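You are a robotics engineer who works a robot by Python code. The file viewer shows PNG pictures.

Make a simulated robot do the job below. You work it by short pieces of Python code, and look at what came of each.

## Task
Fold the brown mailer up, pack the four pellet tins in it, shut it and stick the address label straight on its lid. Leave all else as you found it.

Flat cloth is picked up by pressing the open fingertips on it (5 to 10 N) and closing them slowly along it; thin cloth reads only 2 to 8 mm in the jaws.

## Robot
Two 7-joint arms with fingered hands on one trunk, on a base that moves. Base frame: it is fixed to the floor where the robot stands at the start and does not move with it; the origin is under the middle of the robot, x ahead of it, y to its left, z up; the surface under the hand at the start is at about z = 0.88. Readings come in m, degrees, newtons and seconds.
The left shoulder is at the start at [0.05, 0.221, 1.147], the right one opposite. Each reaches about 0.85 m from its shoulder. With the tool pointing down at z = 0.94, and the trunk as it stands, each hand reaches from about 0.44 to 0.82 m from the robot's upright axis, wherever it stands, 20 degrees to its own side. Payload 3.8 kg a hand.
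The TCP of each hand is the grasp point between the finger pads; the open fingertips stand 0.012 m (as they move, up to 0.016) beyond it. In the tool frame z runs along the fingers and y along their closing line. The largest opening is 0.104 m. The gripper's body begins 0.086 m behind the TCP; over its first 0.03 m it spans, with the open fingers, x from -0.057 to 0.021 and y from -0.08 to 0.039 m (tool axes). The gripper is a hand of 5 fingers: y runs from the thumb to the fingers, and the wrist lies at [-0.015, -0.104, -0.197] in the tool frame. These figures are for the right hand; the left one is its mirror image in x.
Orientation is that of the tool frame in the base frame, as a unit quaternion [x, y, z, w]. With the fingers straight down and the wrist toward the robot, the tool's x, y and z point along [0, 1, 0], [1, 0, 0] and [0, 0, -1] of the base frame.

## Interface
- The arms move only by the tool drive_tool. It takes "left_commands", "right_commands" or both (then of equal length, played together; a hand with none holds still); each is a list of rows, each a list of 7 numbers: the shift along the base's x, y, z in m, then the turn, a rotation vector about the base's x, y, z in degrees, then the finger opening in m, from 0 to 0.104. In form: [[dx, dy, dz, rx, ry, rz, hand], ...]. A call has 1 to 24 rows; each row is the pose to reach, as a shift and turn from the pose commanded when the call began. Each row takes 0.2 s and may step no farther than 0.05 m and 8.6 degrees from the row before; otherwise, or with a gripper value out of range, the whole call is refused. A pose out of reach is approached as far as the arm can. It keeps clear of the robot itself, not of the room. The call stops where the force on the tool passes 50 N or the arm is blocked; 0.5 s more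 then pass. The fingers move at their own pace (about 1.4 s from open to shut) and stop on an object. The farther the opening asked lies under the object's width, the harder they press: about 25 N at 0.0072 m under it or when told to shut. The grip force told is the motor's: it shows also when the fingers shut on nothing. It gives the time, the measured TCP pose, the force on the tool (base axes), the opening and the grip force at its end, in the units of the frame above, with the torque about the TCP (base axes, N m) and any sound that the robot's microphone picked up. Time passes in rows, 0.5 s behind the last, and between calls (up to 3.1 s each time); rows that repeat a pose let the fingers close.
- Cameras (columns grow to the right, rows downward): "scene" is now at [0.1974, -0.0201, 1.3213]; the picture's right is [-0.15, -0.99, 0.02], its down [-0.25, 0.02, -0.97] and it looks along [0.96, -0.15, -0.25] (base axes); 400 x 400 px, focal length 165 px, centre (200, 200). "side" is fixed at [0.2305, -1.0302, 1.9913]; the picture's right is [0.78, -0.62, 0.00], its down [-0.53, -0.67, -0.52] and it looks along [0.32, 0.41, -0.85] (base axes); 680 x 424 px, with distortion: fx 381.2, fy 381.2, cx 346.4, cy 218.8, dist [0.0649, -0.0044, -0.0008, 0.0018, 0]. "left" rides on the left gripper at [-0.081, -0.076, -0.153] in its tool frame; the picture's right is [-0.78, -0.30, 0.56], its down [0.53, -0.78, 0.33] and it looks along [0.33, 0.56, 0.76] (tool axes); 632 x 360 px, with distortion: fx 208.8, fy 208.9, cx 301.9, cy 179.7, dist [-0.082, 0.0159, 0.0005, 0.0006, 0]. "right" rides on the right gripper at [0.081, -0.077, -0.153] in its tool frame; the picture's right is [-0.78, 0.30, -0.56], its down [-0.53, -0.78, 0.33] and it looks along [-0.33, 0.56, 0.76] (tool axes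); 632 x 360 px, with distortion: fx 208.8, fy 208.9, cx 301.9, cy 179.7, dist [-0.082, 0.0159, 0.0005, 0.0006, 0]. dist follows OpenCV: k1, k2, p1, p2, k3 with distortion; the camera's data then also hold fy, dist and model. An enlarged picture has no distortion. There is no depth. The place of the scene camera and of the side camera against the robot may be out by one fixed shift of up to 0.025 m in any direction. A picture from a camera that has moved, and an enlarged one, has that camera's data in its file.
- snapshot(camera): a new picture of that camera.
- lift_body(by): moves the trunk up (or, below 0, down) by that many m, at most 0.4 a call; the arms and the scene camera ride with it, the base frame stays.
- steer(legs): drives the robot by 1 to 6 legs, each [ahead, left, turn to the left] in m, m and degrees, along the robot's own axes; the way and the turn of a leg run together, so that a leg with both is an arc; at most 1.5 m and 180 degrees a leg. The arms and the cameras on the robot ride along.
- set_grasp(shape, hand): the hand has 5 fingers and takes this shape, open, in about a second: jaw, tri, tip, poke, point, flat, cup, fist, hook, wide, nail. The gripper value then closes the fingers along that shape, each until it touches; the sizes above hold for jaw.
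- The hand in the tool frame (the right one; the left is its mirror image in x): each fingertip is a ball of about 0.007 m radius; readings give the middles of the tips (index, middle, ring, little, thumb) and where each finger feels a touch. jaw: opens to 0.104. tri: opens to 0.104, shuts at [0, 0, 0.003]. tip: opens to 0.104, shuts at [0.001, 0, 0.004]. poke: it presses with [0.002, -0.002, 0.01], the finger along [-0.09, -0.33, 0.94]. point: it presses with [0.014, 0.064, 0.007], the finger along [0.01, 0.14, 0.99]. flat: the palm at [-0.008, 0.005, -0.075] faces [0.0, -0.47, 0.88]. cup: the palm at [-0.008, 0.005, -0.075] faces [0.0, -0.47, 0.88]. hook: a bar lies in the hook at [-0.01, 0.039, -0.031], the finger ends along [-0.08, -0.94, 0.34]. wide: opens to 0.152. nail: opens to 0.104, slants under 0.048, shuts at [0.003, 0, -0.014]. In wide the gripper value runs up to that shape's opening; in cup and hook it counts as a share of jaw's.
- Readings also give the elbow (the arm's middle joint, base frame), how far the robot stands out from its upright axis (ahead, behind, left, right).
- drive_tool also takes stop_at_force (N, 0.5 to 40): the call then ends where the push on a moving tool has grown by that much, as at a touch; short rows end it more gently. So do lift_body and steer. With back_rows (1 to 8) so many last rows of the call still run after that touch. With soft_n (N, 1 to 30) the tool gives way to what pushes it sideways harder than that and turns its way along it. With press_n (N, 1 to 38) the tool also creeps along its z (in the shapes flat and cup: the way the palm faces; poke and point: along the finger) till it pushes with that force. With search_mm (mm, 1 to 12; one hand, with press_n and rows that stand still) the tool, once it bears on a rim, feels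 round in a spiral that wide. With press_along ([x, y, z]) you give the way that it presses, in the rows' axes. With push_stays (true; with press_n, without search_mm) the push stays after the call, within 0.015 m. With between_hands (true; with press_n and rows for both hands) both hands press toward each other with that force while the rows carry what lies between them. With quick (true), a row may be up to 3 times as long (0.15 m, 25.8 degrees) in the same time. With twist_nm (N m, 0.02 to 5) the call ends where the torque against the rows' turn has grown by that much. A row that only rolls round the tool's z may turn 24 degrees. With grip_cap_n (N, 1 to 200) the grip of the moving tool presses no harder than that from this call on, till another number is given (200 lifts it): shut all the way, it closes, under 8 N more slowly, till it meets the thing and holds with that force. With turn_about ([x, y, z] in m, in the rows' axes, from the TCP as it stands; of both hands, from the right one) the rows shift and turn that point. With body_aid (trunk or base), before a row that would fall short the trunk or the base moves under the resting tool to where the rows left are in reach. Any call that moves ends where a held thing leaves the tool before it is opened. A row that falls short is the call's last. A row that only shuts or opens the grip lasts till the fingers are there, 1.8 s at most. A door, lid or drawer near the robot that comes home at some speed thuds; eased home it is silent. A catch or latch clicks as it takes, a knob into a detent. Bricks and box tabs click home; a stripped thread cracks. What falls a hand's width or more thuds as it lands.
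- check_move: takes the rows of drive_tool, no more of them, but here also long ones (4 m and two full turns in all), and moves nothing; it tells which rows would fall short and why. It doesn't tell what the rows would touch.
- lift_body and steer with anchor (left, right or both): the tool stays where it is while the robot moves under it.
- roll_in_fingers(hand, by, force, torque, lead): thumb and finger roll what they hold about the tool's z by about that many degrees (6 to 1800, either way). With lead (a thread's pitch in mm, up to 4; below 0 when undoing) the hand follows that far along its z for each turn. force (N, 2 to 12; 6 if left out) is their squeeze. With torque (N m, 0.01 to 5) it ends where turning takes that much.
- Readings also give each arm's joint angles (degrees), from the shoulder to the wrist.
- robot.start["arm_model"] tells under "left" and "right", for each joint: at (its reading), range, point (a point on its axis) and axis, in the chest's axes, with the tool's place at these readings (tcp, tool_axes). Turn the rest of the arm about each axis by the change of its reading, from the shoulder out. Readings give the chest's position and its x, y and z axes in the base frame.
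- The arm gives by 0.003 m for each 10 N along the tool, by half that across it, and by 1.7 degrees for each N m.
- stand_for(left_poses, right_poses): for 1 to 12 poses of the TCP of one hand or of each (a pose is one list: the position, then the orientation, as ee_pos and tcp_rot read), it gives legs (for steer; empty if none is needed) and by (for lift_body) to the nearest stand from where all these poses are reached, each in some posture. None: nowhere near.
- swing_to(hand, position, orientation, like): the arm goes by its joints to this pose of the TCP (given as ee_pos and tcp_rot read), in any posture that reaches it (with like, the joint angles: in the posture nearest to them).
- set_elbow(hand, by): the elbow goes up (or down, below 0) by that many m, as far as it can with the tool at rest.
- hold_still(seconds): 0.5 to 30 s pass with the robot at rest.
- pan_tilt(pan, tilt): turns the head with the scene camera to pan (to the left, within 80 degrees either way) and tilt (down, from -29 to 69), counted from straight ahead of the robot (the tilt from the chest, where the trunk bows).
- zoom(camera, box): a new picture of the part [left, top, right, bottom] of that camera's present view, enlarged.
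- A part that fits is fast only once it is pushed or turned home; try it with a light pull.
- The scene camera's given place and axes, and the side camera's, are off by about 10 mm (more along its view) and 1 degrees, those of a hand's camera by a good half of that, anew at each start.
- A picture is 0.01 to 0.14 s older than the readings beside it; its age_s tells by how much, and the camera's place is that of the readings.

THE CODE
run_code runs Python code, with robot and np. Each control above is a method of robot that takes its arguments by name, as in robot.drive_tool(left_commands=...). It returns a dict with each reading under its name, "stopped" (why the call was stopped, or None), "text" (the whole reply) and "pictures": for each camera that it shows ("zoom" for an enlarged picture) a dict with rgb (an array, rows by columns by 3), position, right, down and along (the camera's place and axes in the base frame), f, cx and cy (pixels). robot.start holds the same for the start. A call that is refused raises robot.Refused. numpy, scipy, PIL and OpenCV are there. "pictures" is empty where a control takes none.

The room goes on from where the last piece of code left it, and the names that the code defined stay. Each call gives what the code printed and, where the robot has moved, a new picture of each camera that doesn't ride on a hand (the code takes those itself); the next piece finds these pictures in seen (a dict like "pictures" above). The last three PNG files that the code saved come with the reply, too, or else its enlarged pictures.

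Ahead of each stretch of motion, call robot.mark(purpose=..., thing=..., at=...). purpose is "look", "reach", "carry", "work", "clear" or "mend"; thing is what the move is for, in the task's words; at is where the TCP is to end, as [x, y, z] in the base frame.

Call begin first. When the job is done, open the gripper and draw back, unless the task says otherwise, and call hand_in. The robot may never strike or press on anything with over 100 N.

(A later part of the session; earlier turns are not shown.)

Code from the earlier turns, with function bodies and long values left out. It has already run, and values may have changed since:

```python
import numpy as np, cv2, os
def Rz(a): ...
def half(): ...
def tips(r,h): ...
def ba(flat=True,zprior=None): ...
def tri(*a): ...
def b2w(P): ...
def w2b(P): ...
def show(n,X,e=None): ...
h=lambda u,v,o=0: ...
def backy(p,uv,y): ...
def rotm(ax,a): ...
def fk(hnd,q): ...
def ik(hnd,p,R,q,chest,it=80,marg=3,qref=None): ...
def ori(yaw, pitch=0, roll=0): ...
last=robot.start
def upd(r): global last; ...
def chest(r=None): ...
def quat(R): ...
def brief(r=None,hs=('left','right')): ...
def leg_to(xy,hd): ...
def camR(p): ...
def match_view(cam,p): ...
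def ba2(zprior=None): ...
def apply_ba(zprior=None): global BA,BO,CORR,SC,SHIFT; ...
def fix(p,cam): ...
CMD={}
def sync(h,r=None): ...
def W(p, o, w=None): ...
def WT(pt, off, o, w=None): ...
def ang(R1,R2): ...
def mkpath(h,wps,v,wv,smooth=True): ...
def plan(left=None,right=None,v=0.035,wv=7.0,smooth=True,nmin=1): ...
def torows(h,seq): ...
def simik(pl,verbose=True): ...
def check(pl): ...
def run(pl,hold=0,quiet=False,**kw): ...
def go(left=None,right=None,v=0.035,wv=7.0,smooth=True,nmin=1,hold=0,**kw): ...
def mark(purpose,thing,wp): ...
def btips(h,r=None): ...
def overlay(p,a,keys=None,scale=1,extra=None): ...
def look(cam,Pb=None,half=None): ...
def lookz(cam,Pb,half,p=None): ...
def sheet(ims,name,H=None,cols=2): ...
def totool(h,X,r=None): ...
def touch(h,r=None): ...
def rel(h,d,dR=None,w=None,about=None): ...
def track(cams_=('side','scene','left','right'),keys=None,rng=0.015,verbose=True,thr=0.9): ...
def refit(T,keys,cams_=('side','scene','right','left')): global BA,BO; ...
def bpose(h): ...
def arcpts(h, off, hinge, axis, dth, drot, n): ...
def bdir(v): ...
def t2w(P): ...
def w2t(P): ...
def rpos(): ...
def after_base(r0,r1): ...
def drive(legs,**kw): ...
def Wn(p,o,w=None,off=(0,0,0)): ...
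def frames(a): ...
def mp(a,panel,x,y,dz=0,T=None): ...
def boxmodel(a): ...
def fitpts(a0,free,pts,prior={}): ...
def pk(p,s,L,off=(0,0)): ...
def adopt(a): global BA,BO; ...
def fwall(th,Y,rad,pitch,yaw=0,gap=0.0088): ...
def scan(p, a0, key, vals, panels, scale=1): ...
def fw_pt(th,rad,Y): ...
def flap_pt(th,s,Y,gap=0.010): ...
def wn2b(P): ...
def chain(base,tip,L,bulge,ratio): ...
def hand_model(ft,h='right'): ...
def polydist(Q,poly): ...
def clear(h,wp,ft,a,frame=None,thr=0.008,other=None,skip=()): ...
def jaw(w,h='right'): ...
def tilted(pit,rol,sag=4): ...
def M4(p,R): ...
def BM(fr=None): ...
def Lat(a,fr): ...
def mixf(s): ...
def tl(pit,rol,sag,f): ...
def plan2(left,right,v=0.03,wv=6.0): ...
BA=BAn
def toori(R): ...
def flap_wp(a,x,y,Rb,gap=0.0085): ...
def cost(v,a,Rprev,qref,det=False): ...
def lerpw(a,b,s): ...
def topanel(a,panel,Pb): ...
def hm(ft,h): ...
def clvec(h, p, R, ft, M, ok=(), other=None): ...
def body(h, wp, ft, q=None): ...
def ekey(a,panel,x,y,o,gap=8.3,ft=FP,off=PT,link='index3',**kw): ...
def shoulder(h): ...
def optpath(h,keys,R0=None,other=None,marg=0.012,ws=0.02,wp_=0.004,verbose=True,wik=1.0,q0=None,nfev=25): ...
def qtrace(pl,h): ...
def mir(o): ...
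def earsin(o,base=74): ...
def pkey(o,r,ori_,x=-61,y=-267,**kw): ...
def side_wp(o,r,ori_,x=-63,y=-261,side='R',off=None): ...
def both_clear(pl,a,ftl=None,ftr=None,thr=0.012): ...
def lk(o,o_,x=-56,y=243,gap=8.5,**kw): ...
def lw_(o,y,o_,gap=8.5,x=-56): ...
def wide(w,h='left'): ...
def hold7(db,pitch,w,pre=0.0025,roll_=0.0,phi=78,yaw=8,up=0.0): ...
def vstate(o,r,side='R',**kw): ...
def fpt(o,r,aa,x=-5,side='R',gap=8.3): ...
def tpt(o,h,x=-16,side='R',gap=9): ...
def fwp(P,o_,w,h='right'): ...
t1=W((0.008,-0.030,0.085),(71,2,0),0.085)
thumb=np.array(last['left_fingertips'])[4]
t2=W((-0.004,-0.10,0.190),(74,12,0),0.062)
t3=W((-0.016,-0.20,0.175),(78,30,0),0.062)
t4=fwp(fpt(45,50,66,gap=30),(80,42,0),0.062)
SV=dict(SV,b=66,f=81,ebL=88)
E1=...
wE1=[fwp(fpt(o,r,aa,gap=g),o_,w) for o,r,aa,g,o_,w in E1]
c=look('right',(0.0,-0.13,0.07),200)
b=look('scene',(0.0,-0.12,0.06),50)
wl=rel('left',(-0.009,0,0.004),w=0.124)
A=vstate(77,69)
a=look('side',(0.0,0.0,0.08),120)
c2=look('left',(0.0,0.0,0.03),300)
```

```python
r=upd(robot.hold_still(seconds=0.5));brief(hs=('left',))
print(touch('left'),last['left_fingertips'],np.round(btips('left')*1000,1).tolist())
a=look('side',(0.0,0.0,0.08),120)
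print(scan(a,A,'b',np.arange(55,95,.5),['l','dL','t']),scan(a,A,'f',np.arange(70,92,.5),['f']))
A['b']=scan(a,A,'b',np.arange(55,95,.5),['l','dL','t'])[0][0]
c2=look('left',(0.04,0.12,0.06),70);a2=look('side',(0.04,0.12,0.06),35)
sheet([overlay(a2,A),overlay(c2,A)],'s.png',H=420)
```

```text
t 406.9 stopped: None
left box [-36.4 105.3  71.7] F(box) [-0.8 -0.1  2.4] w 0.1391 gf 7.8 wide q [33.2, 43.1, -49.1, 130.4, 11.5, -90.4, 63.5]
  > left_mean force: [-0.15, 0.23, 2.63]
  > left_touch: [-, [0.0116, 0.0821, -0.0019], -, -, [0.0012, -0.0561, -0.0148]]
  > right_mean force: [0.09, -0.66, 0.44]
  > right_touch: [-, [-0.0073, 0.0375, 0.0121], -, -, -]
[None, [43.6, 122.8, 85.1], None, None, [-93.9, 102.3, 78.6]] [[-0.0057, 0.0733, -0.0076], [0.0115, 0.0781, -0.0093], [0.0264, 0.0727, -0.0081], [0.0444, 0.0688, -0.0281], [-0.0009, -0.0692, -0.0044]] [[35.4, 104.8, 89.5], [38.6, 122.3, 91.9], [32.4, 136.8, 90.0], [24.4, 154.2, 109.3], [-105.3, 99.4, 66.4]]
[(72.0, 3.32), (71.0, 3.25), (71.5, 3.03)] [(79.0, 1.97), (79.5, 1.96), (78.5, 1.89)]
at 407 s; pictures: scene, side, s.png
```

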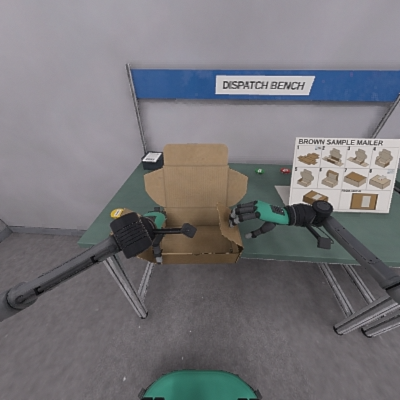

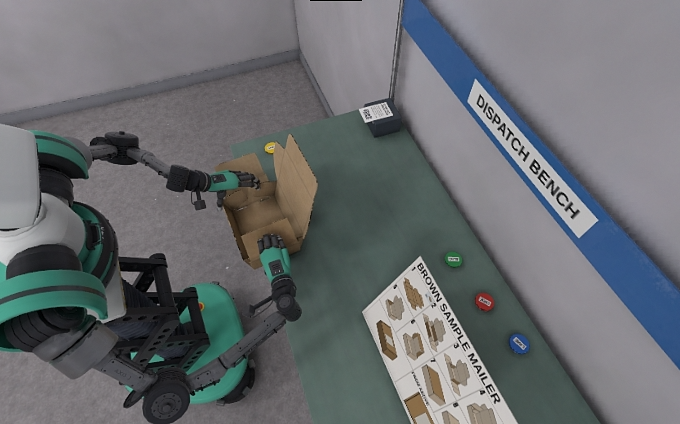

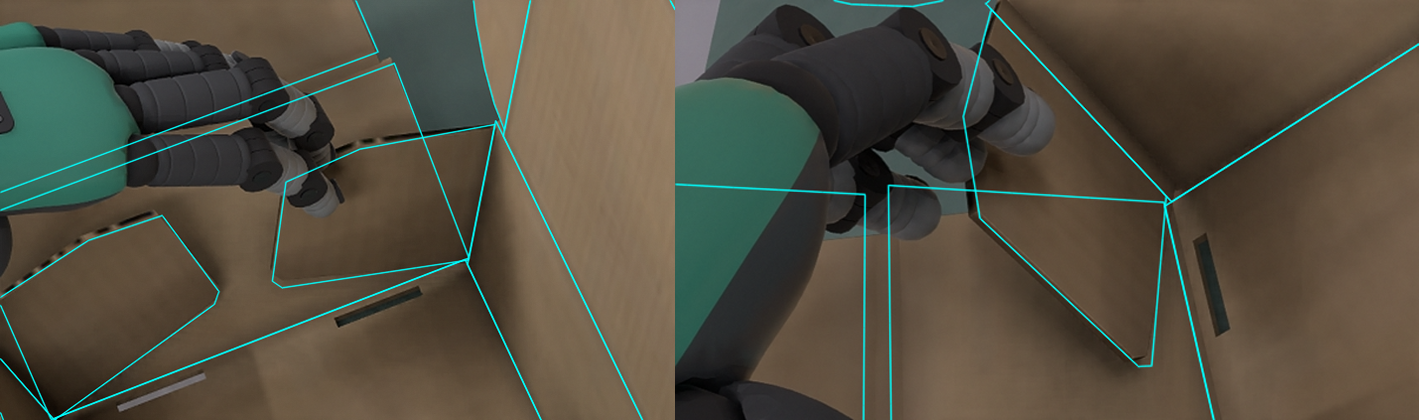

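```python
midf=np.array(last['left_fingertips'])[1]
wl=rel('left',(-0.010,0,-0.004),dR=(0,-5,0),about=midf)
print(toori(Rz(-BA)@wl[1]));pl=plan(left=[wl],nmin=6);qtrace(pl,'left')
r=run(pl,hold=2)
print(touch('left'),last['left_fingertips'],np.round(btips('left')*1000,1).tolist())
a=look('side',(0.0,0.0,0.08),120);c2=look('left',(0.0,0.0,0.03),300)
sb=scan(a,A,'b',np.arange(55,95,.5),['l','dL','t']);sf=scan(a,A,'f',np.arange(70,92,.5),['f']);print(sb,sf)
A['b']=sb[0][0];A['f']=sf[0][0]
sheet([overlay(a,A),overlay(c2,A)],'s.png',H=480)
```

```text
[ 3.8 13.  -0.3]
left 6 rows worst 0.0002 qmin [ 29  44 -52 131   3 -89  64] qmax [ 32  46 -50 133  10 -86  67] end [ 29  46 -52 133   3 -86  67] maxstep 2.0
  resync left [6.2 0.2 7.2] 1.6
t 408.4 stopped: stopped in row 5 (left hand): the held thing left the tool; the commanded pose is now the measured one
left box [-41.  106.1  67.5] F(box) [-0.4  0.5  2.4] w 0.1243 gf 11.6 wide q [30.8, 44.5, -50.6, 132.5, 6.0, -88.3, 65.9]
  > left_touch: [-, [0.0116, 0.0722, 0.0046], -, -, -]
  > right_touch: [-, [-0.0066, 0.0377, 0.0128], -, -, -]
  > left joints allow a turn about the tool's z of: [250.0, -70.0]
  > stopped in row 5 (left hand): the held thing left the tool; the commanded pose is now the measured one
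[None, [29.7, 122.9, 77.4], None, None, None] [[-0.0053, 0.0628, -0.001], [0.0104, 0.0687, -0.0031], [0.0273, 0.0702, -0.0052], [0.0445, 0.0663, -0.0258], [-0.0001, -0.0596, -0.0004]] [[20.6, 105.3, 81.0], [24.8, 121.3, 84.3], [24.6, 138.3, 86.6], [15.5, 154.9, 106.0], [-99.3, 101.8, 56.1]]
[(83.0, 4.66), (83.5, 4.01), (94.5, 3.66)] [(81.0, 2.04), (81.5, 2.03), (80.5, 2.02)]
at 409 s; pictures: scene, side, s.png
```

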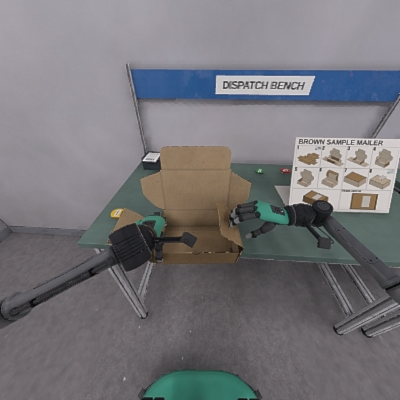

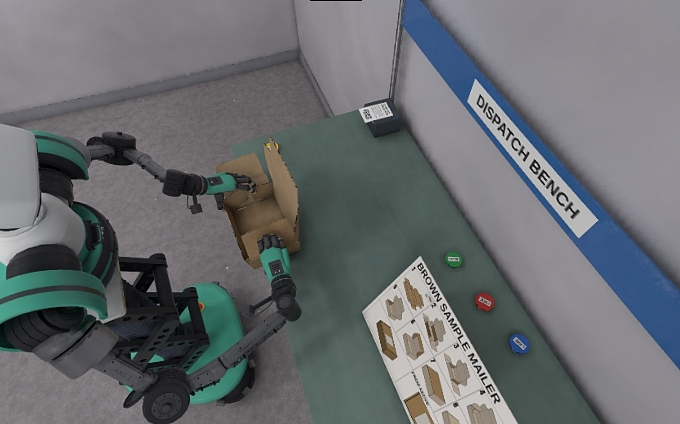

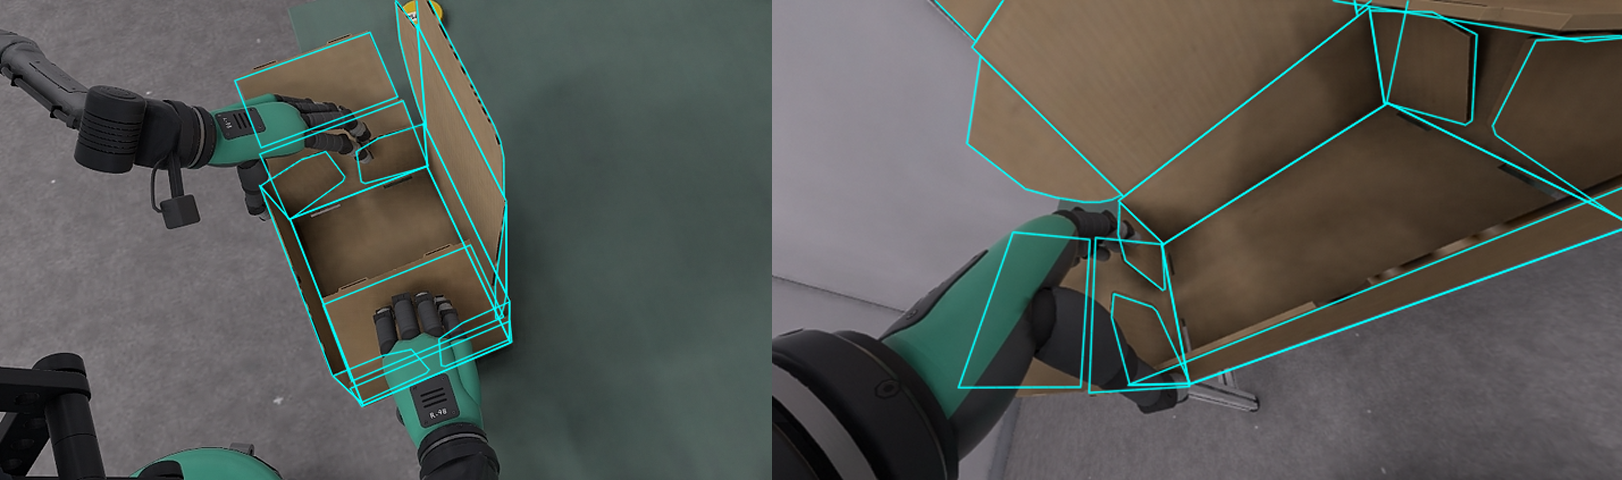

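```python
SV=dict(SV,b=83,f=82,ebR=80,efR=84)
E2=[(82,81,47,(86,37,0)),(87,93,46,(88,29,0)),(90,106,45,(89,23,0)),(90,121,44,(90,18,0))]
wE2=[fwp(fpt(o,r,aa),o_,0.062) for o,r,aa,o_ in E2]
OLw=('left',CMD['left'],last['left_fingertips'])
for wp,e in zip(wE2,E2): print(np.round(w2b(wp[0]+jaw(wp[2])[[1,4]]@wp[1].T)*1000).tolist(),clear('right',wp,jaw(wp[2]),vstate(e[0],e[1]),thr=0.012,other=OLw))
pl=plan(right=wE2,v=0.010,wv=3.5);qtrace(pl,'right')
mark('work','right inner wall of the mailer',wE2[-1])
r=run(pl)
print(touch('right'),np.round(btips('right')*1000,1).tolist());brief(hs=('left',));print(touch('left'),last['left_fingertips'])
A=vstate(90,121)
a=look('side',(0.0,0.0,0.06),110);c=look('right',(0.0,-0.12,0.05),200);c2=look('left',(0.0,-0.05,0.03),250);b=look('scene',(0.0,-0.12,0.05),45)
print(scan(a,A,'b',np.arange(55,95,.5),['l','dL','t']),scan(a,A,'f',np.arange(70,92,.5),['f']))
sheet([overlay(a,A),overlay(c,A),overlay(c2,A),overlay(b,A)],'s.png',H=450)
```

```text
[[-5.0, -85.0, 104.0], [-20.0, -147.0, 59.0]] {'thumb3-oR': 7, 'ring3-iR': 4, 'middle3-iR': 0, 'index3-iR': 0}
[[-5.0, -74.0, 89.0], [-18.0, -142.0, 53.0]] {'thumb3-oR': 7, 'ring3-iR': 4, 'middle3-iR': 0, 'index3-iR': 0}
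[[-5.0, -70.0, 75.0], [-17.0, -142.0, 46.0]] {'thumb3-oR': 10, 'ring3-iR': 3, 'middle3-iR': 0, 'index3-iR': 0}
[[-5.0, -74.0, 64.0], [-16.0, -148.0, 41.0]] {'ring3-iR': 3, 'middle3-iR': 0, 'index3-iR': 0}
right 8 rows worst 0.0 qmin [ 29  40 -40  88 102 -72 -79] qmax [ 42  41 -26  90 121 -69 -66] end [ 42  40 -40  90 102 -72 -66] maxstep 3.0
t 410.9 stopped: None
right box [ -16.6 -111.2   57.5] F(box) [0.2 1.3 3.4] w 0.0613 gf 0.2 jaw q [40.9, 40.1, -39.3, 90.3, 101.3, -72.4, -65.7]
  > left_touch: [-, [0.0117, 0.072, 0.005], -, -, -]
  > right_touch: [[0.0059, 0.0335, 0.0064], [-0.0107, 0.0344, 0.0091], -, -, -]
  > right joints allow a turn about the tool's z of: [210.0, -120.0]
[[-22.4, -77.4, 61.9], [-5.8, -75.7, 59.5], None, None, None] [[-22.6, -73.1, 66.5], [-5.8, -72.8, 66.5], [11.7, -74.1, 68.0], [26.9, -77.7, 81.1], [-16.5, -147.3, 42.2]]
t 410.9 stopped: None
left box [-41.1 106.4  67.3] F(box) [-0.2 -0.4  2.9] w 0.1243 gf 0.0 wide q [30.8, 44.5, -50.6, 132.5, 6.1, -88.3, 65.8]
  > left_touch: [-, [0.0117, 0.072, 0.005], -, -, -]
  > right_touch: [[0.0059, 0.0335, 0.0064], [-0.0107, 0.0344, 0.0091], -, -, -]
  > right joints allow a turn about the tool's z of: [210.0, -120.0]
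[None, [29.4, 123.2, 76.8], None, None, None] [[-0.0061, 0.068, -0.0025], [0.01, 0.069, -0.0018], [0.0268, 0.0701, -0.0061], [0.0421, 0.063, -0.0243], [-0.0001, -0.0698, -0.004]]
[(82.0, 6.53), (94.0, 6.05), (82.5, 5.8)] [(83.0, 2.18), (82.5, 2.18), (82.0, 2.08)]
at 411 s; pictures: scene, side, s.png
```

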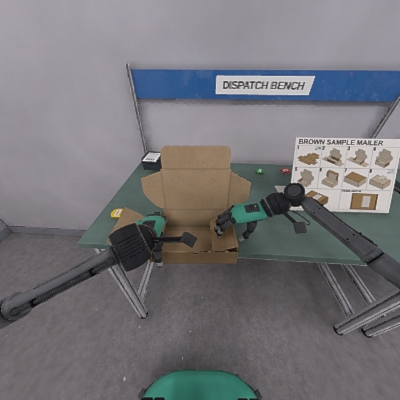

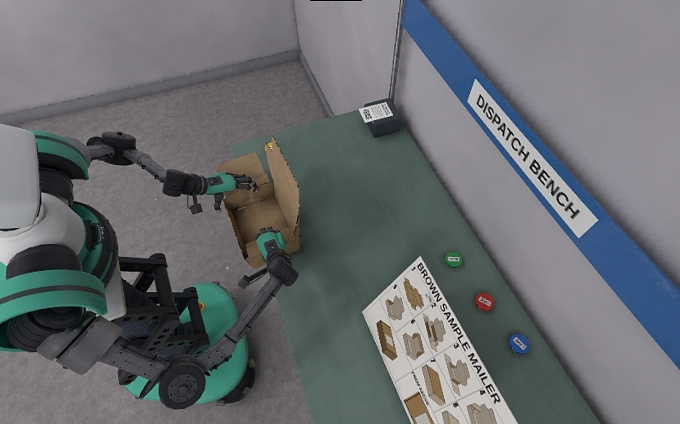

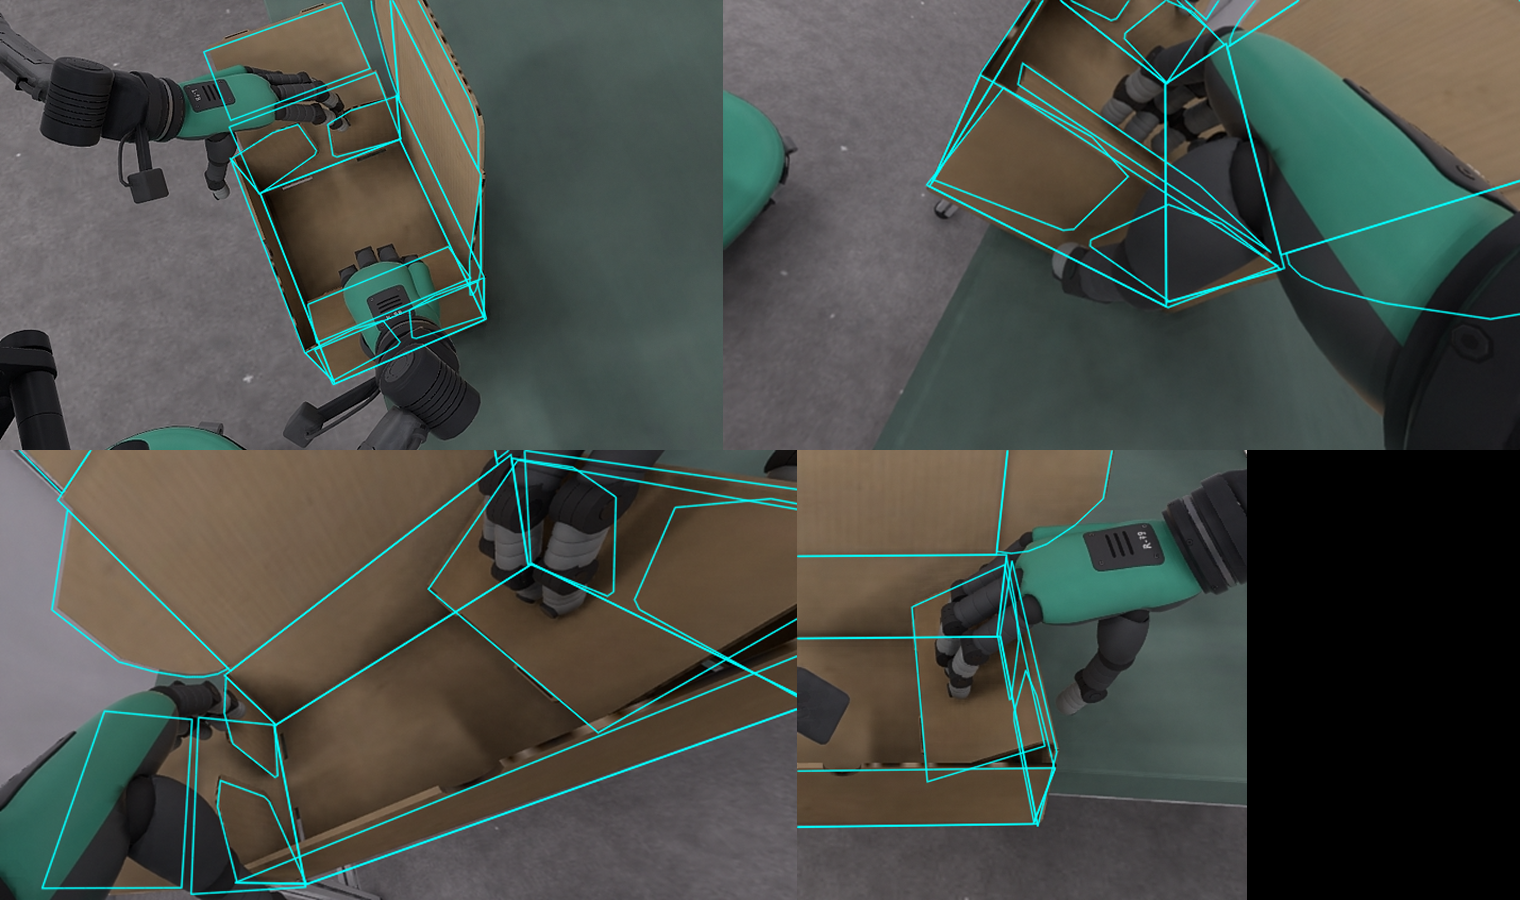

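```python
def vpinch(r,aa,pitch,side='R',x=-5,yt=0.1322,yaw=90):
    h='right' if side=='R' else 'left';P=fpt(90,r,aa,x=x,side=side);w=(yt-abs(P[1]))/np.cos(np.radians(pitch))-0.015
    return fwp(P,(yaw if side=='R' else -yaw,pitch,0),max(w,0),h)
wE3=[vpinch(131,43,13),vpinch(143,42,8),vpinch(156,41,4)]
for wp in wE3: print(np.round(w2b(wp[0]+jaw(wp[2])[[1,4]]@wp[1].T)*1000).tolist(),round(wp[2],4),clear('right',wp,jaw(wp[2]),vstate(90,140),thr=0.004))
pl=plan(right=wE3,v=0.005,wv=2,nmin=12)
mark('work','right inner wall of the mailer',wE3[-1])
r=run(pl,hold=2)
print(touch('right'),np.round(btips('right')*1000,1).tolist());brief(hs=('left',));print(touch('left'))
A=vstate(90,156)
a=look('side',(0.0,0.0,0.06),110);c=look('right',(0.0,-0.12,0.05),200);c2=look('left',(0.0,-0.08,0.03),170);b=look('scene',(0.0,-0.12,0.05),45)
sheet([overlay(a,A),overlay(c,A),overlay(c2,A),overlay(b,A)],'s.png',H=450)
```

```text
[[-5.0, -78.0, 57.0], [-16.0, -133.0, 46.0]] 0.0404 {'thumb3-oR': 1}
[[-5.0, -84.0, 51.0], [-16.0, -132.0, 45.0]] 0.0333 {'thumb3-oR': 1, 'ring3-iR': 1, 'middle3-iR': -2, 'index3-iR': -2}
[[-5.0, -92.0, 45.0], [-16.0, -132.0, 43.0]] 0.0252 {'thumb3-oR': 1, 'little3-iR': 0, 'ring3-iR': -8, 'middle3-iR': -5, 'index2-iR': 3, 'middle2-iR': 3, 'index3-iR': -5}
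t 414.0 stopped: None
right box [ -16.1 -109.9   50.1] F(box) [0.9 2.1 5.9] w 0.0387 gf 4.8 jaw q [47.7, 38.8, -46.4, 92.7, 89.3, -75.9, -55.3]
  > left_mean force: [0.0, 0.37, 1.44]
  > left_touch: [-, [0.0131, 0.0711, 0.0045], -, -, -]
  > right_mean force: [0.88, 1.54, 6.34]
  > right_touch: [[0.006, 0.022, 0.0062], [-0.0106, 0.0231, 0.0067], -, -, [-0.0001, -0.0147, 0.0021]]
  > right joints allow a turn about the tool's z of: [200.0, -130.0]
[[-22.1, -87.5, 45.5], [-5.5, -86.3, 45.2], None, None, [-16.0, -124.4, 47.0]] [[-22.7, -83.5, 49.1], [-4.8, -81.2, 48.9], [11.9, -83.0, 52.4], [26.2, -86.4, 63.8], [-15.8, -131.6, 46.8]]
t 414.0 stopped: None
left box [-41.6 106.1  67.2] F(box) [-0.5  0.1  1.1] w 0.1249 gf 0.1 wide q [30.8, 44.4, -50.5, 132.4, 6.3, -88.3, 65.8]
  > left_mean force: [0.0, 0.37, 1.44]
  > left_touch: [-, [0.0131, 0.0711, 0.0045], -, -, -]
  > right_mean force: [0.88, 1.54, 6.34]
  > right_touch: [[0.006, 0.022, 0.0062], [-0.0106, 0.0231, 0.0067], -, -, [-0.0001, -0.0147, 0.0021]]
  > right joints allow a turn about the tool's z of: [200.0, -130.0]
[None, [27.9, 124.3, 76.8], None, None, None]
at 414 s; pictures: scene, side, s.png
```

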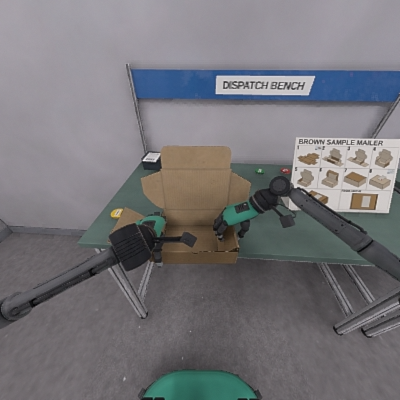

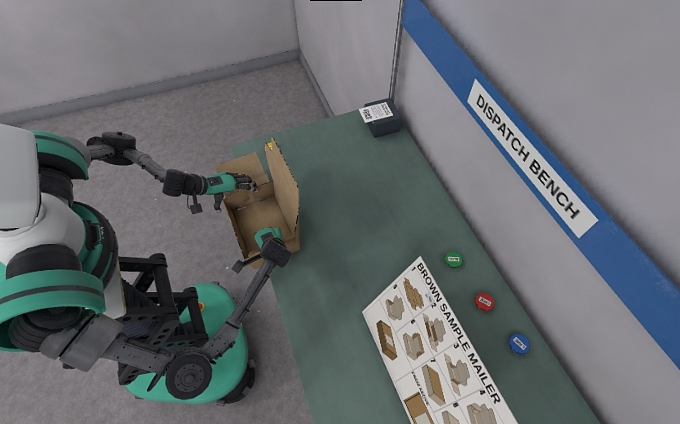

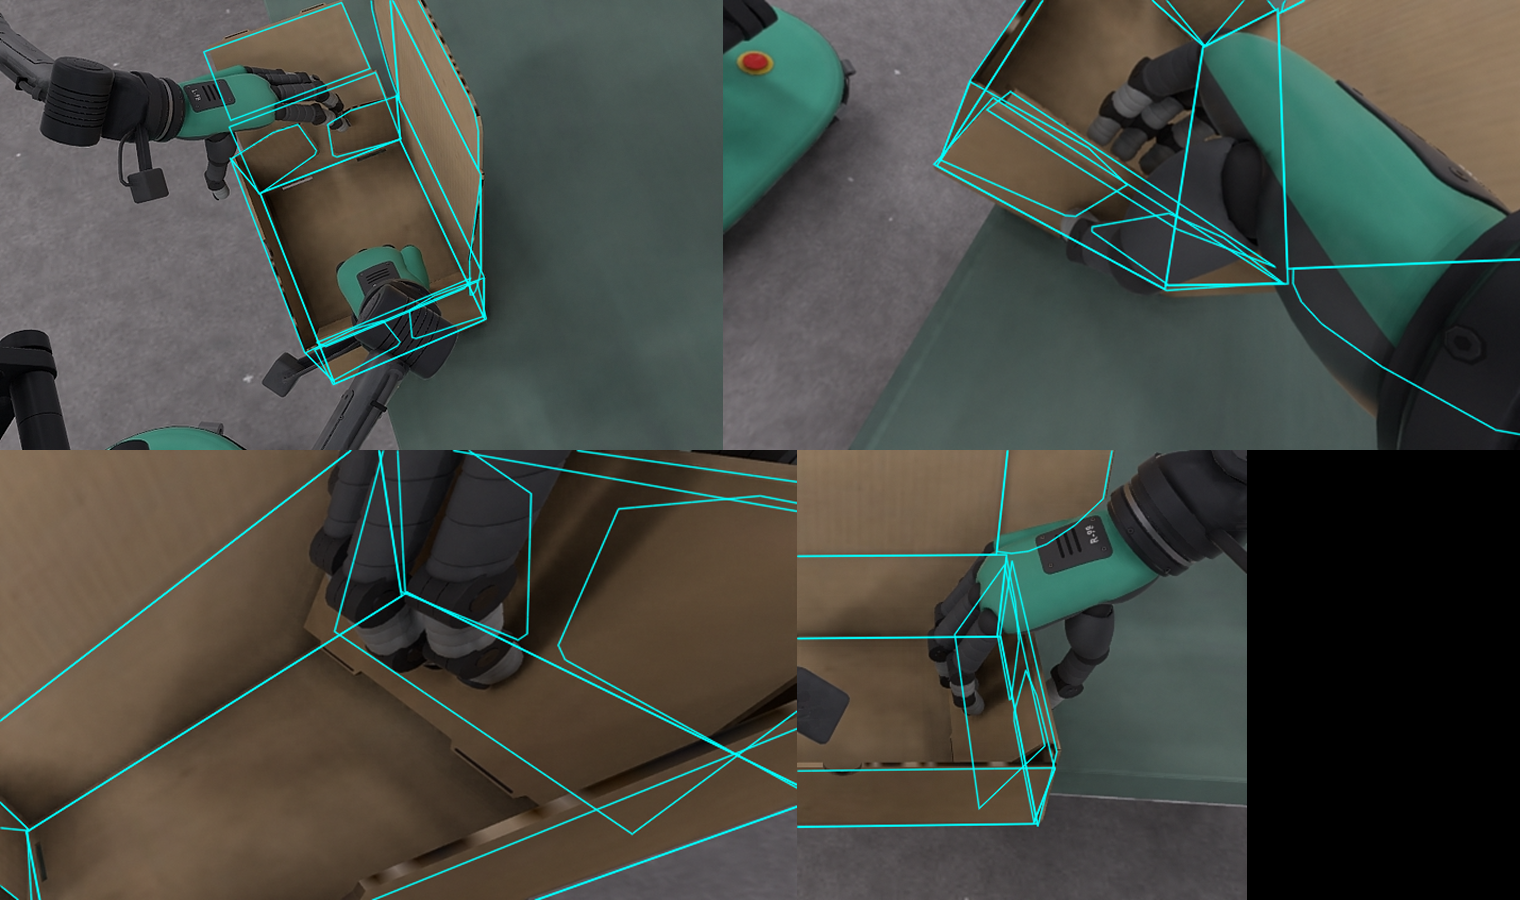

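```python
wl=rel('right',(0,-0.003,-0.001),w=0.0)
CMD['right'][2]=0.025
r=run({'right':[(CMD['right'][0],CMD['right'][1],0.0)]+[tuple(wl)]*5},grip_cap_n=25)
print(touch('right'),np.round(btips('right')*1000,1).tolist());brief(hs=('left',));print(touch('left'))
A=vstate(90,170)
c=look('right',(0.0,-0.12,0.05),200);c2=look('left',(0.0,-0.10,0.03),170);b=look('scene',(0.0,-0.12,0.05),45)
sheet([overlay(c,A),overlay(c2,A),overlay(b,A)],'s.png',H=450)
```

```text
t 415.3 stopped: None
right box [ -16.5 -113.1   47.5] F(box) [1.7 2.2 4.9] w 0.0382 gf 5.2 jaw q [47.5, 39.2, -46.3, 92.7, 89.5, -75.9, -55.6]
  > left_mean force: [-0.25, 0.24, 1.58]
  > left_touch: [-, [0.012, 0.0725, 0.0044], -, -, -]
  > right_mean force: [0.83, 1.69, 4.63]
  > right_touch: [[0.0061, 0.0211, 0.0054], [-0.0109, 0.0219, 0.0062], -, -, -]
  > right joints allow a turn about the tool's z of: [200.0, -130.0]
[[-22.6, -91.7, 43.7], [-5.6, -90.8, 43.0], None, None, None] [[-23.1, -86.8, 46.6], [-5.5, -85.9, 47.2], [11.5, -86.2, 49.7], [25.9, -89.5, 61.0], [-16.5, -133.9, 44.1]]
t 415.3 stopped: None
left box [-41.4 106.1  67.2] F(box) [-1.3  0.3  1.6] w 0.1243 gf 0.1 wide q [30.8, 44.4, -50.5, 132.4, 6.2, -88.3, 65.8]
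  > left_mean force: [-0.25, 0.24, 1.58]
  > left_touch: [-, [0.012, 0.0725, 0.0044], -, -, -]
  > right_mean force: [0.83, 1.69, 4.63]
  > right_touch: [[0.0061, 0.0211, 0.0054], [-0.0109, 0.0219, 0.0062], -, -, -]
  > right joints allow a turn about the tool's z of: [200.0, -130.0]
[None, [29.5, 123.3, 77.1], None, None, None]
at 416 s; pictures: scene, side, s.png
```

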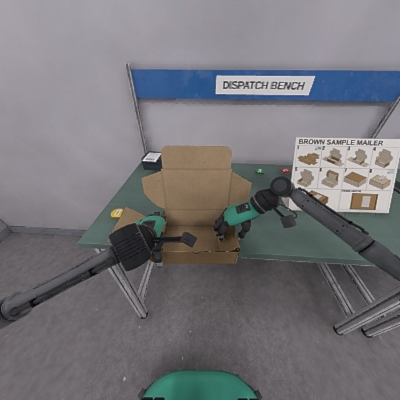

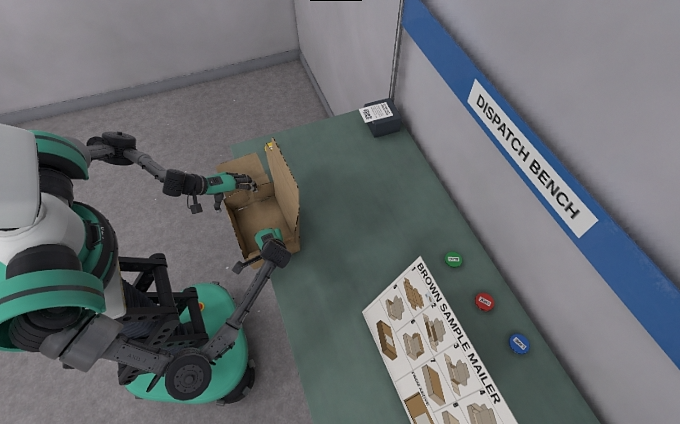

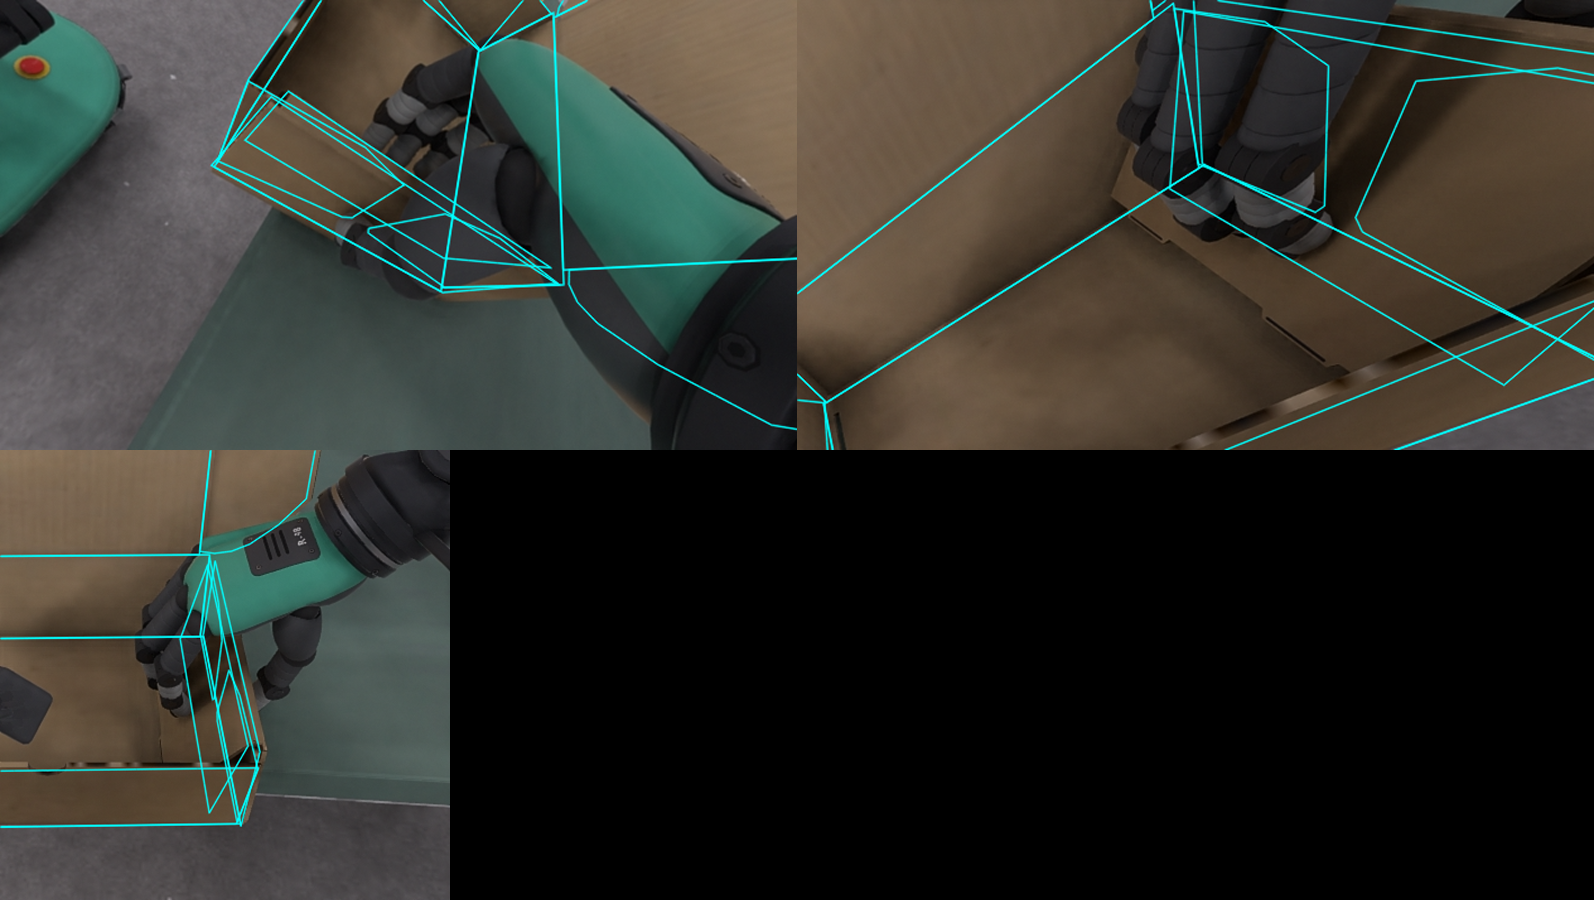

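```python
wl=rel('right',(0,0.0,0.0035),w=0.0)
r=run({'right':[tuple(wl)]*7})
print(touch('right'),np.round(btips('right')*1000,1).tolist());brief(hs=('left',));print(touch('left'))
A=vstate(90,170)
c=look('right',(0.0,-0.12,0.05),200);c2=look('left',(0.0,-0.10,0.03),170);b=look('scene',(0.0,-0.12,0.05),45)
sheet([overlay(c,A),overlay(c2,A),overlay(b,A)],'s.png',H=450)
```

```text
t 418.2 stopped: None
right box [ -18.3 -115.5   49.2] F(box) [0.5 0.2 0.4] w 0.0244 gf 19.9 jaw q [47.5, 39.5, -46.2, 93.2, 89.4, -76.2, -55.3]
  > left_mean force: [-0.31, 0.19, 0.98]
  > right_mean force: [0.21, 0.1, 0.64]
  > right_touch: [[0.0061, 0.0162, 0.0064], [-0.011, 0.0146, 0.0051], -, -, [0.0003, -0.0095, 0.002]]
  > right joints allow a turn about the tool's z of: [200.0, -130.0]
[[-24.4, -98.9, 43.9], [-7.3, -100.6, 45.1], None, None, [-18.6, -124.8, 46.6]] [[-24.6, -94.9, 46.9], [-8.0, -94.5, 46.0], [8.3, -94.9, 50.0], [23.3, -99.3, 62.2], [-18.5, -130.6, 46.6]]
t 418.2 stopped: None
left box [-41.7 105.   65.2] F(box) [-0.3 -0.8 -0.2] w 0.125 gf 0.1 wide q [30.8, 44.4, -50.5, 132.3, 6.5, -88.3, 65.8]
  > left_mean force: [-0.31, 0.19, 0.98]
  > right_mean force: [0.21, 0.1, 0.64]
  > right_touch: [[0.0061, 0.0162, 0.0064], [-0.011, 0.0146, 0.0051], -, -, [0.0003, -0.0095, 0.002]]
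  > right joints allow a turn about the tool's z of: [200.0, -130.0]
None
at 418 s; pictures: scene, side, s.png
```

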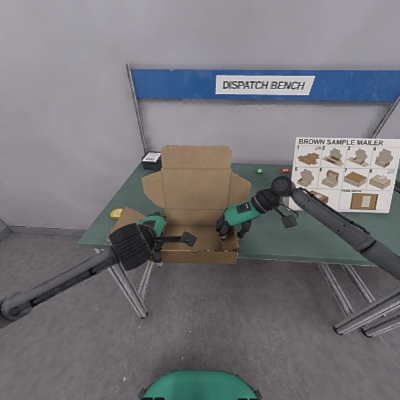

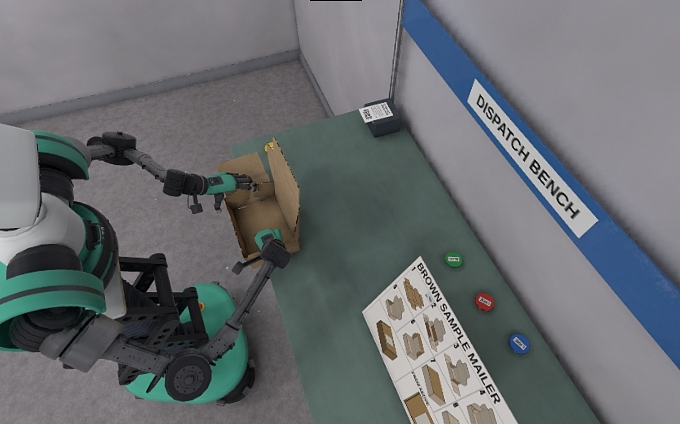

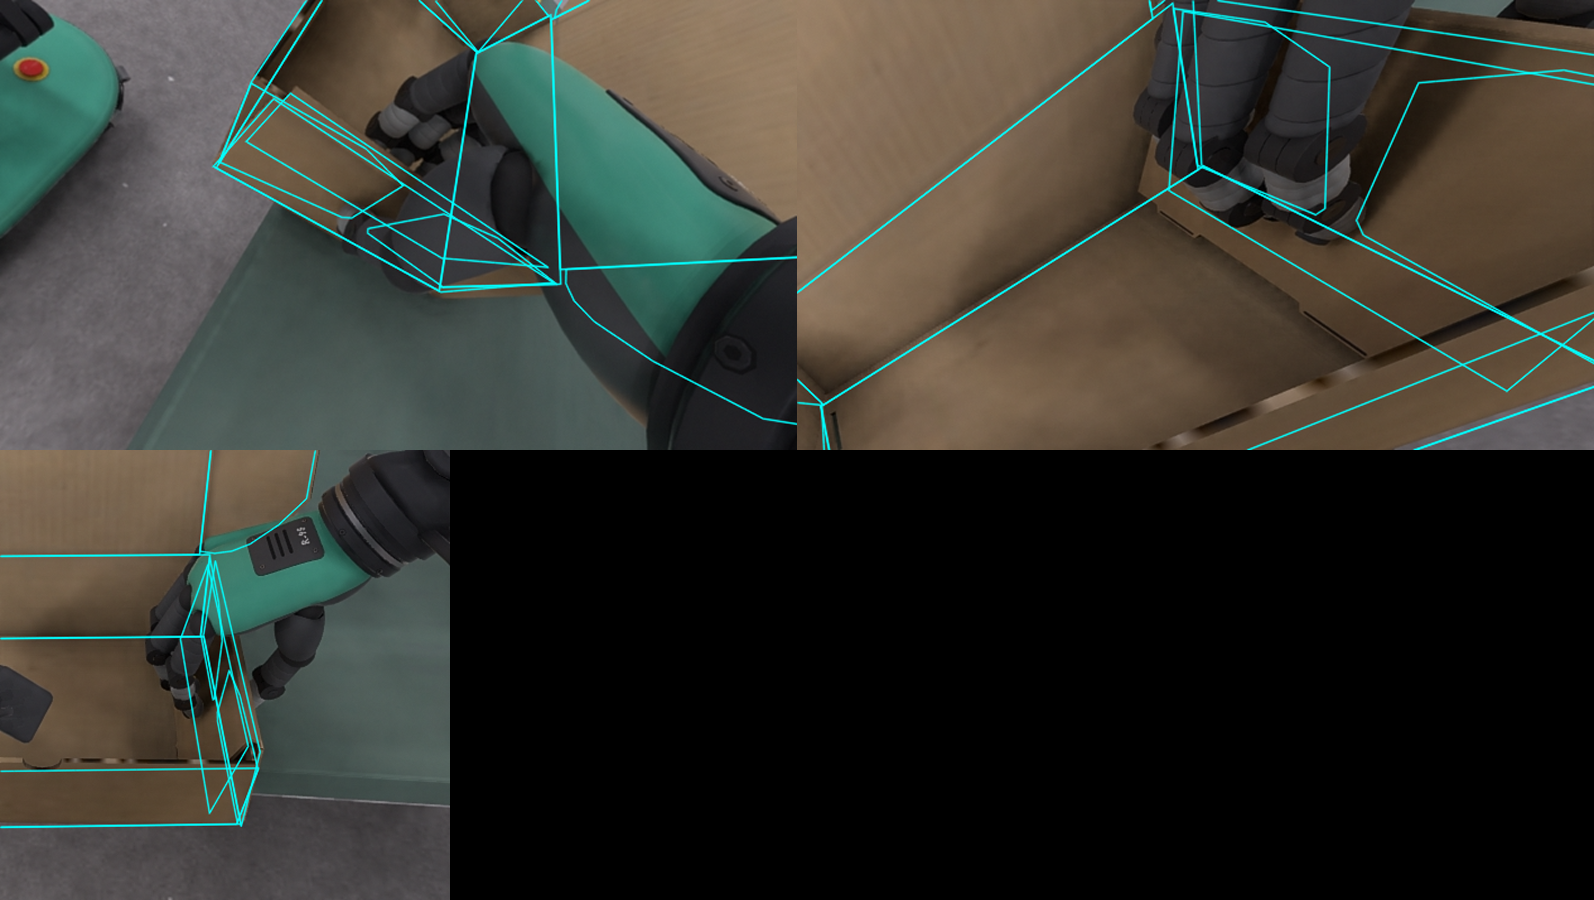

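```python
r=upd(robot.hold_still(seconds=1.0));brief();print(touch('right'),np.round(btips('right')*1000,1).tolist())
b=look('scene',(-0.07,-0.115,0.06),17);c=look('right',(-0.075,-0.118,0.07),55);c2=look('left',(0.0,-0.10,0.01),90);a=look('side',(-0.07,-0.12,0.06),25)
sheet([b,c,c2,a],'s.png',H=450)
```

```text
t 419.2 stopped: None
left box [-41.8 105.1  65.1] F(box) [-0.4 -0.1 -0.1] w 0.125 gf 0.1 wide q [30.8, 44.4, -50.5, 132.3, 6.5, -88.3, 65.8]
right box [ -18.  -115.3   49.6] F(box) [-0.4  0.3 -0.2] w 0.0203 gf 25.1 jaw q [47.6, 39.5, -46.2, 93.1, 89.5, -76.2, -55.4]
  > left_mean force: [0.37, -0.17, -0.01]
  > right_mean force: [0.06, -0.19, -0.07]
  > right_touch: [[0.0058, 0.0147, 0.0047], [-0.0107, 0.0139, 0.005], [-0.0279, 0.0129, 0.0006], -, [-0.0003, -0.0096, 0.0027]]
[[-23.8, -100.3, 45.9], [-7.3, -101.1, 45.6], [9.9, -102.5, 49.9], None, [-17.7, -124.7, 46.3]] [[-24.2, -96.4, 46.5], [-7.7, -96.7, 46.6], [9.3, -96.8, 52.3], [25.2, -99.9, 62.3], [-18.5, -127.9, 46.8]]
at 419 s; pictures: scene, side, s.png
```

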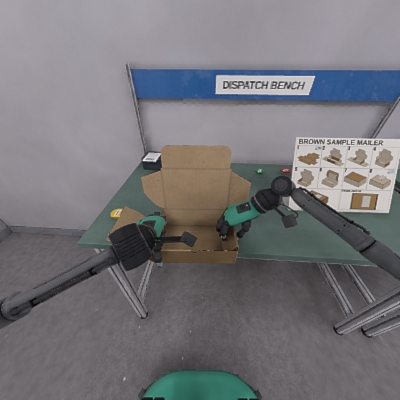

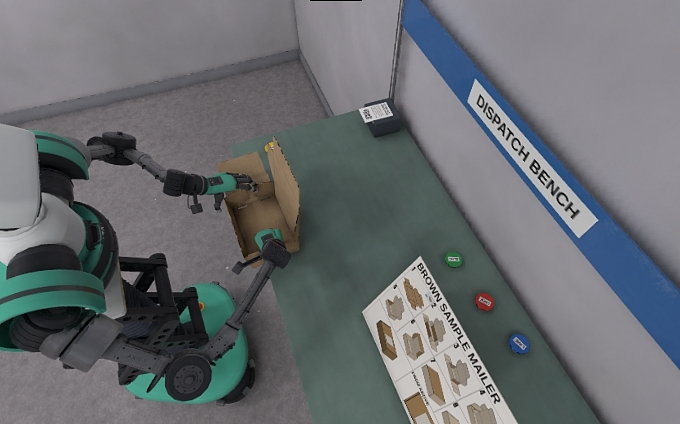

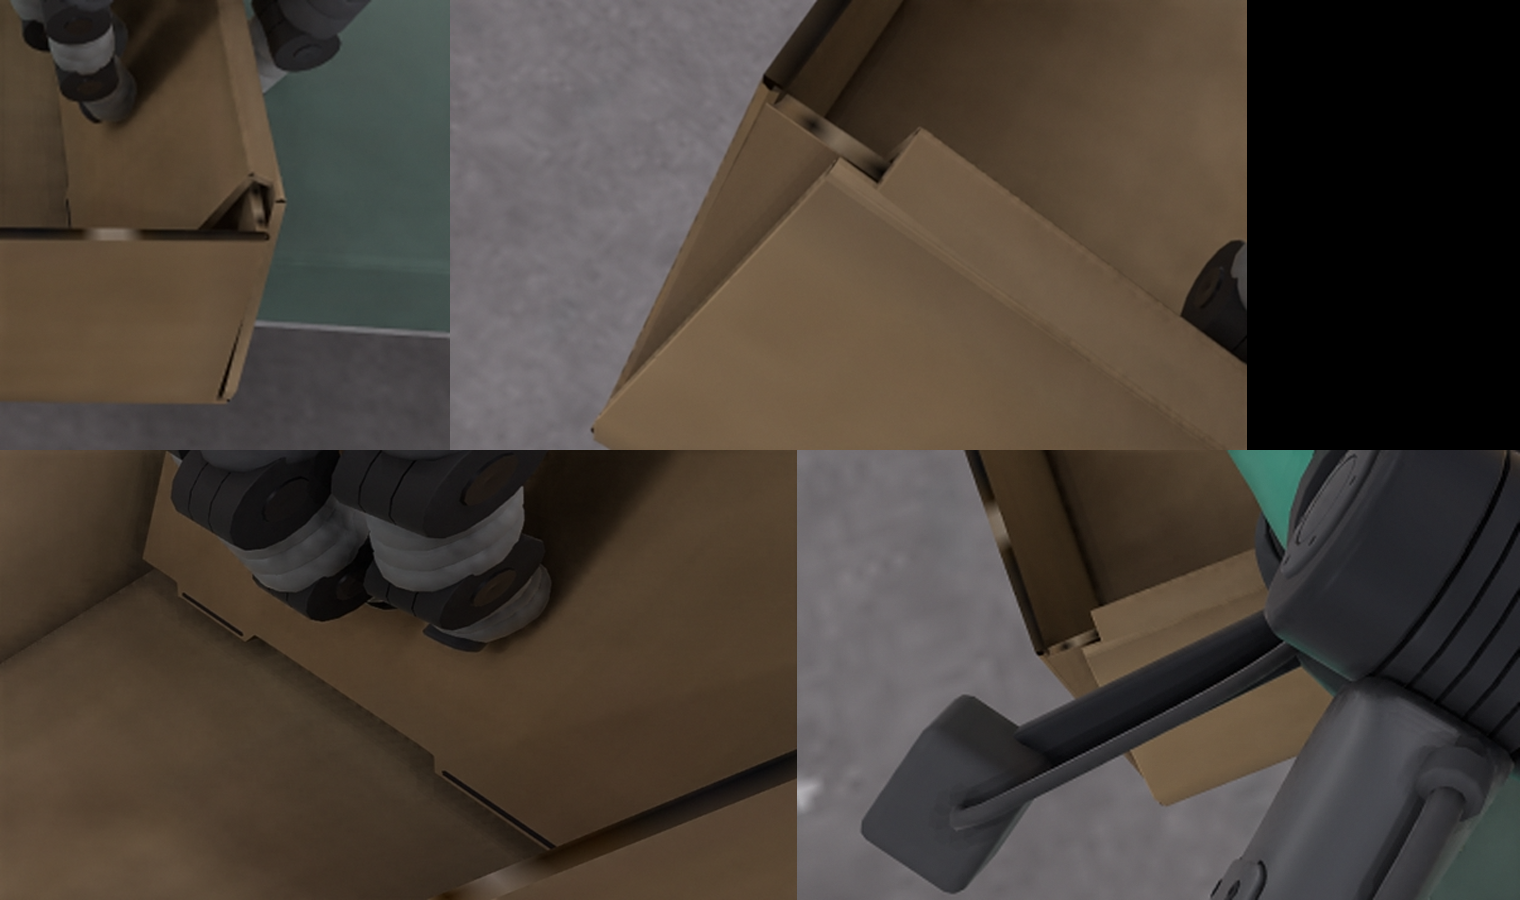

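```python
A=vstate(90,160);A['rR']=55
a=look('side',(0.0,0.0,0.06),100);c2=look('left',(0.0,0.09,0.04),170);a2=look('side',(0.02,0.12,0.05),50)
print(scan(a,A,'b',np.arange(75,93,.5),['l','dL','t']),scan(a,A,'f',np.arange(70,92,.5),['f']),scan(c2,A,'f',np.arange(70,92,.5),['f']))
T=track(keys=['slot1L','slot2L'],cams_=('side','left','scene'))
sheet([overlay(a,A),overlay(c2,A),overlay(a2,A)],'s.png',H=450)
print(np.round(btips('left')*1000,1).tolist(),toori(bpose('left')[1]),bpose('left')[0],bpose('right')[0],toori(bpose('right')[1]))
```

```text
[(82.0, 2.43), (81.5, 2.05), (82.5, 1.96)] [(84.5, 2.03), (85.0, 1.97), (84.0, 1.91)] [(91.0, 1.69), (91.5, 1.68), (76.5, 1.66)]
slot1L {'side': [4.0, 0.5], 'left': [6.5, -1.5]}
slot2L {}
[[24.7, 103.9, 80.8], [24.7, 120.0, 80.2], [23.7, 136.8, 84.6], [15.8, 152.4, 103.7], [-110.8, 100.0, 55.6]] [ 4.1 11.5 -0. ] [-0.041   0.1061  0.0675] [-0.0161 -0.1149  0.0501] [90.  4.  0.]
at 419 s; pictures: s.png
```

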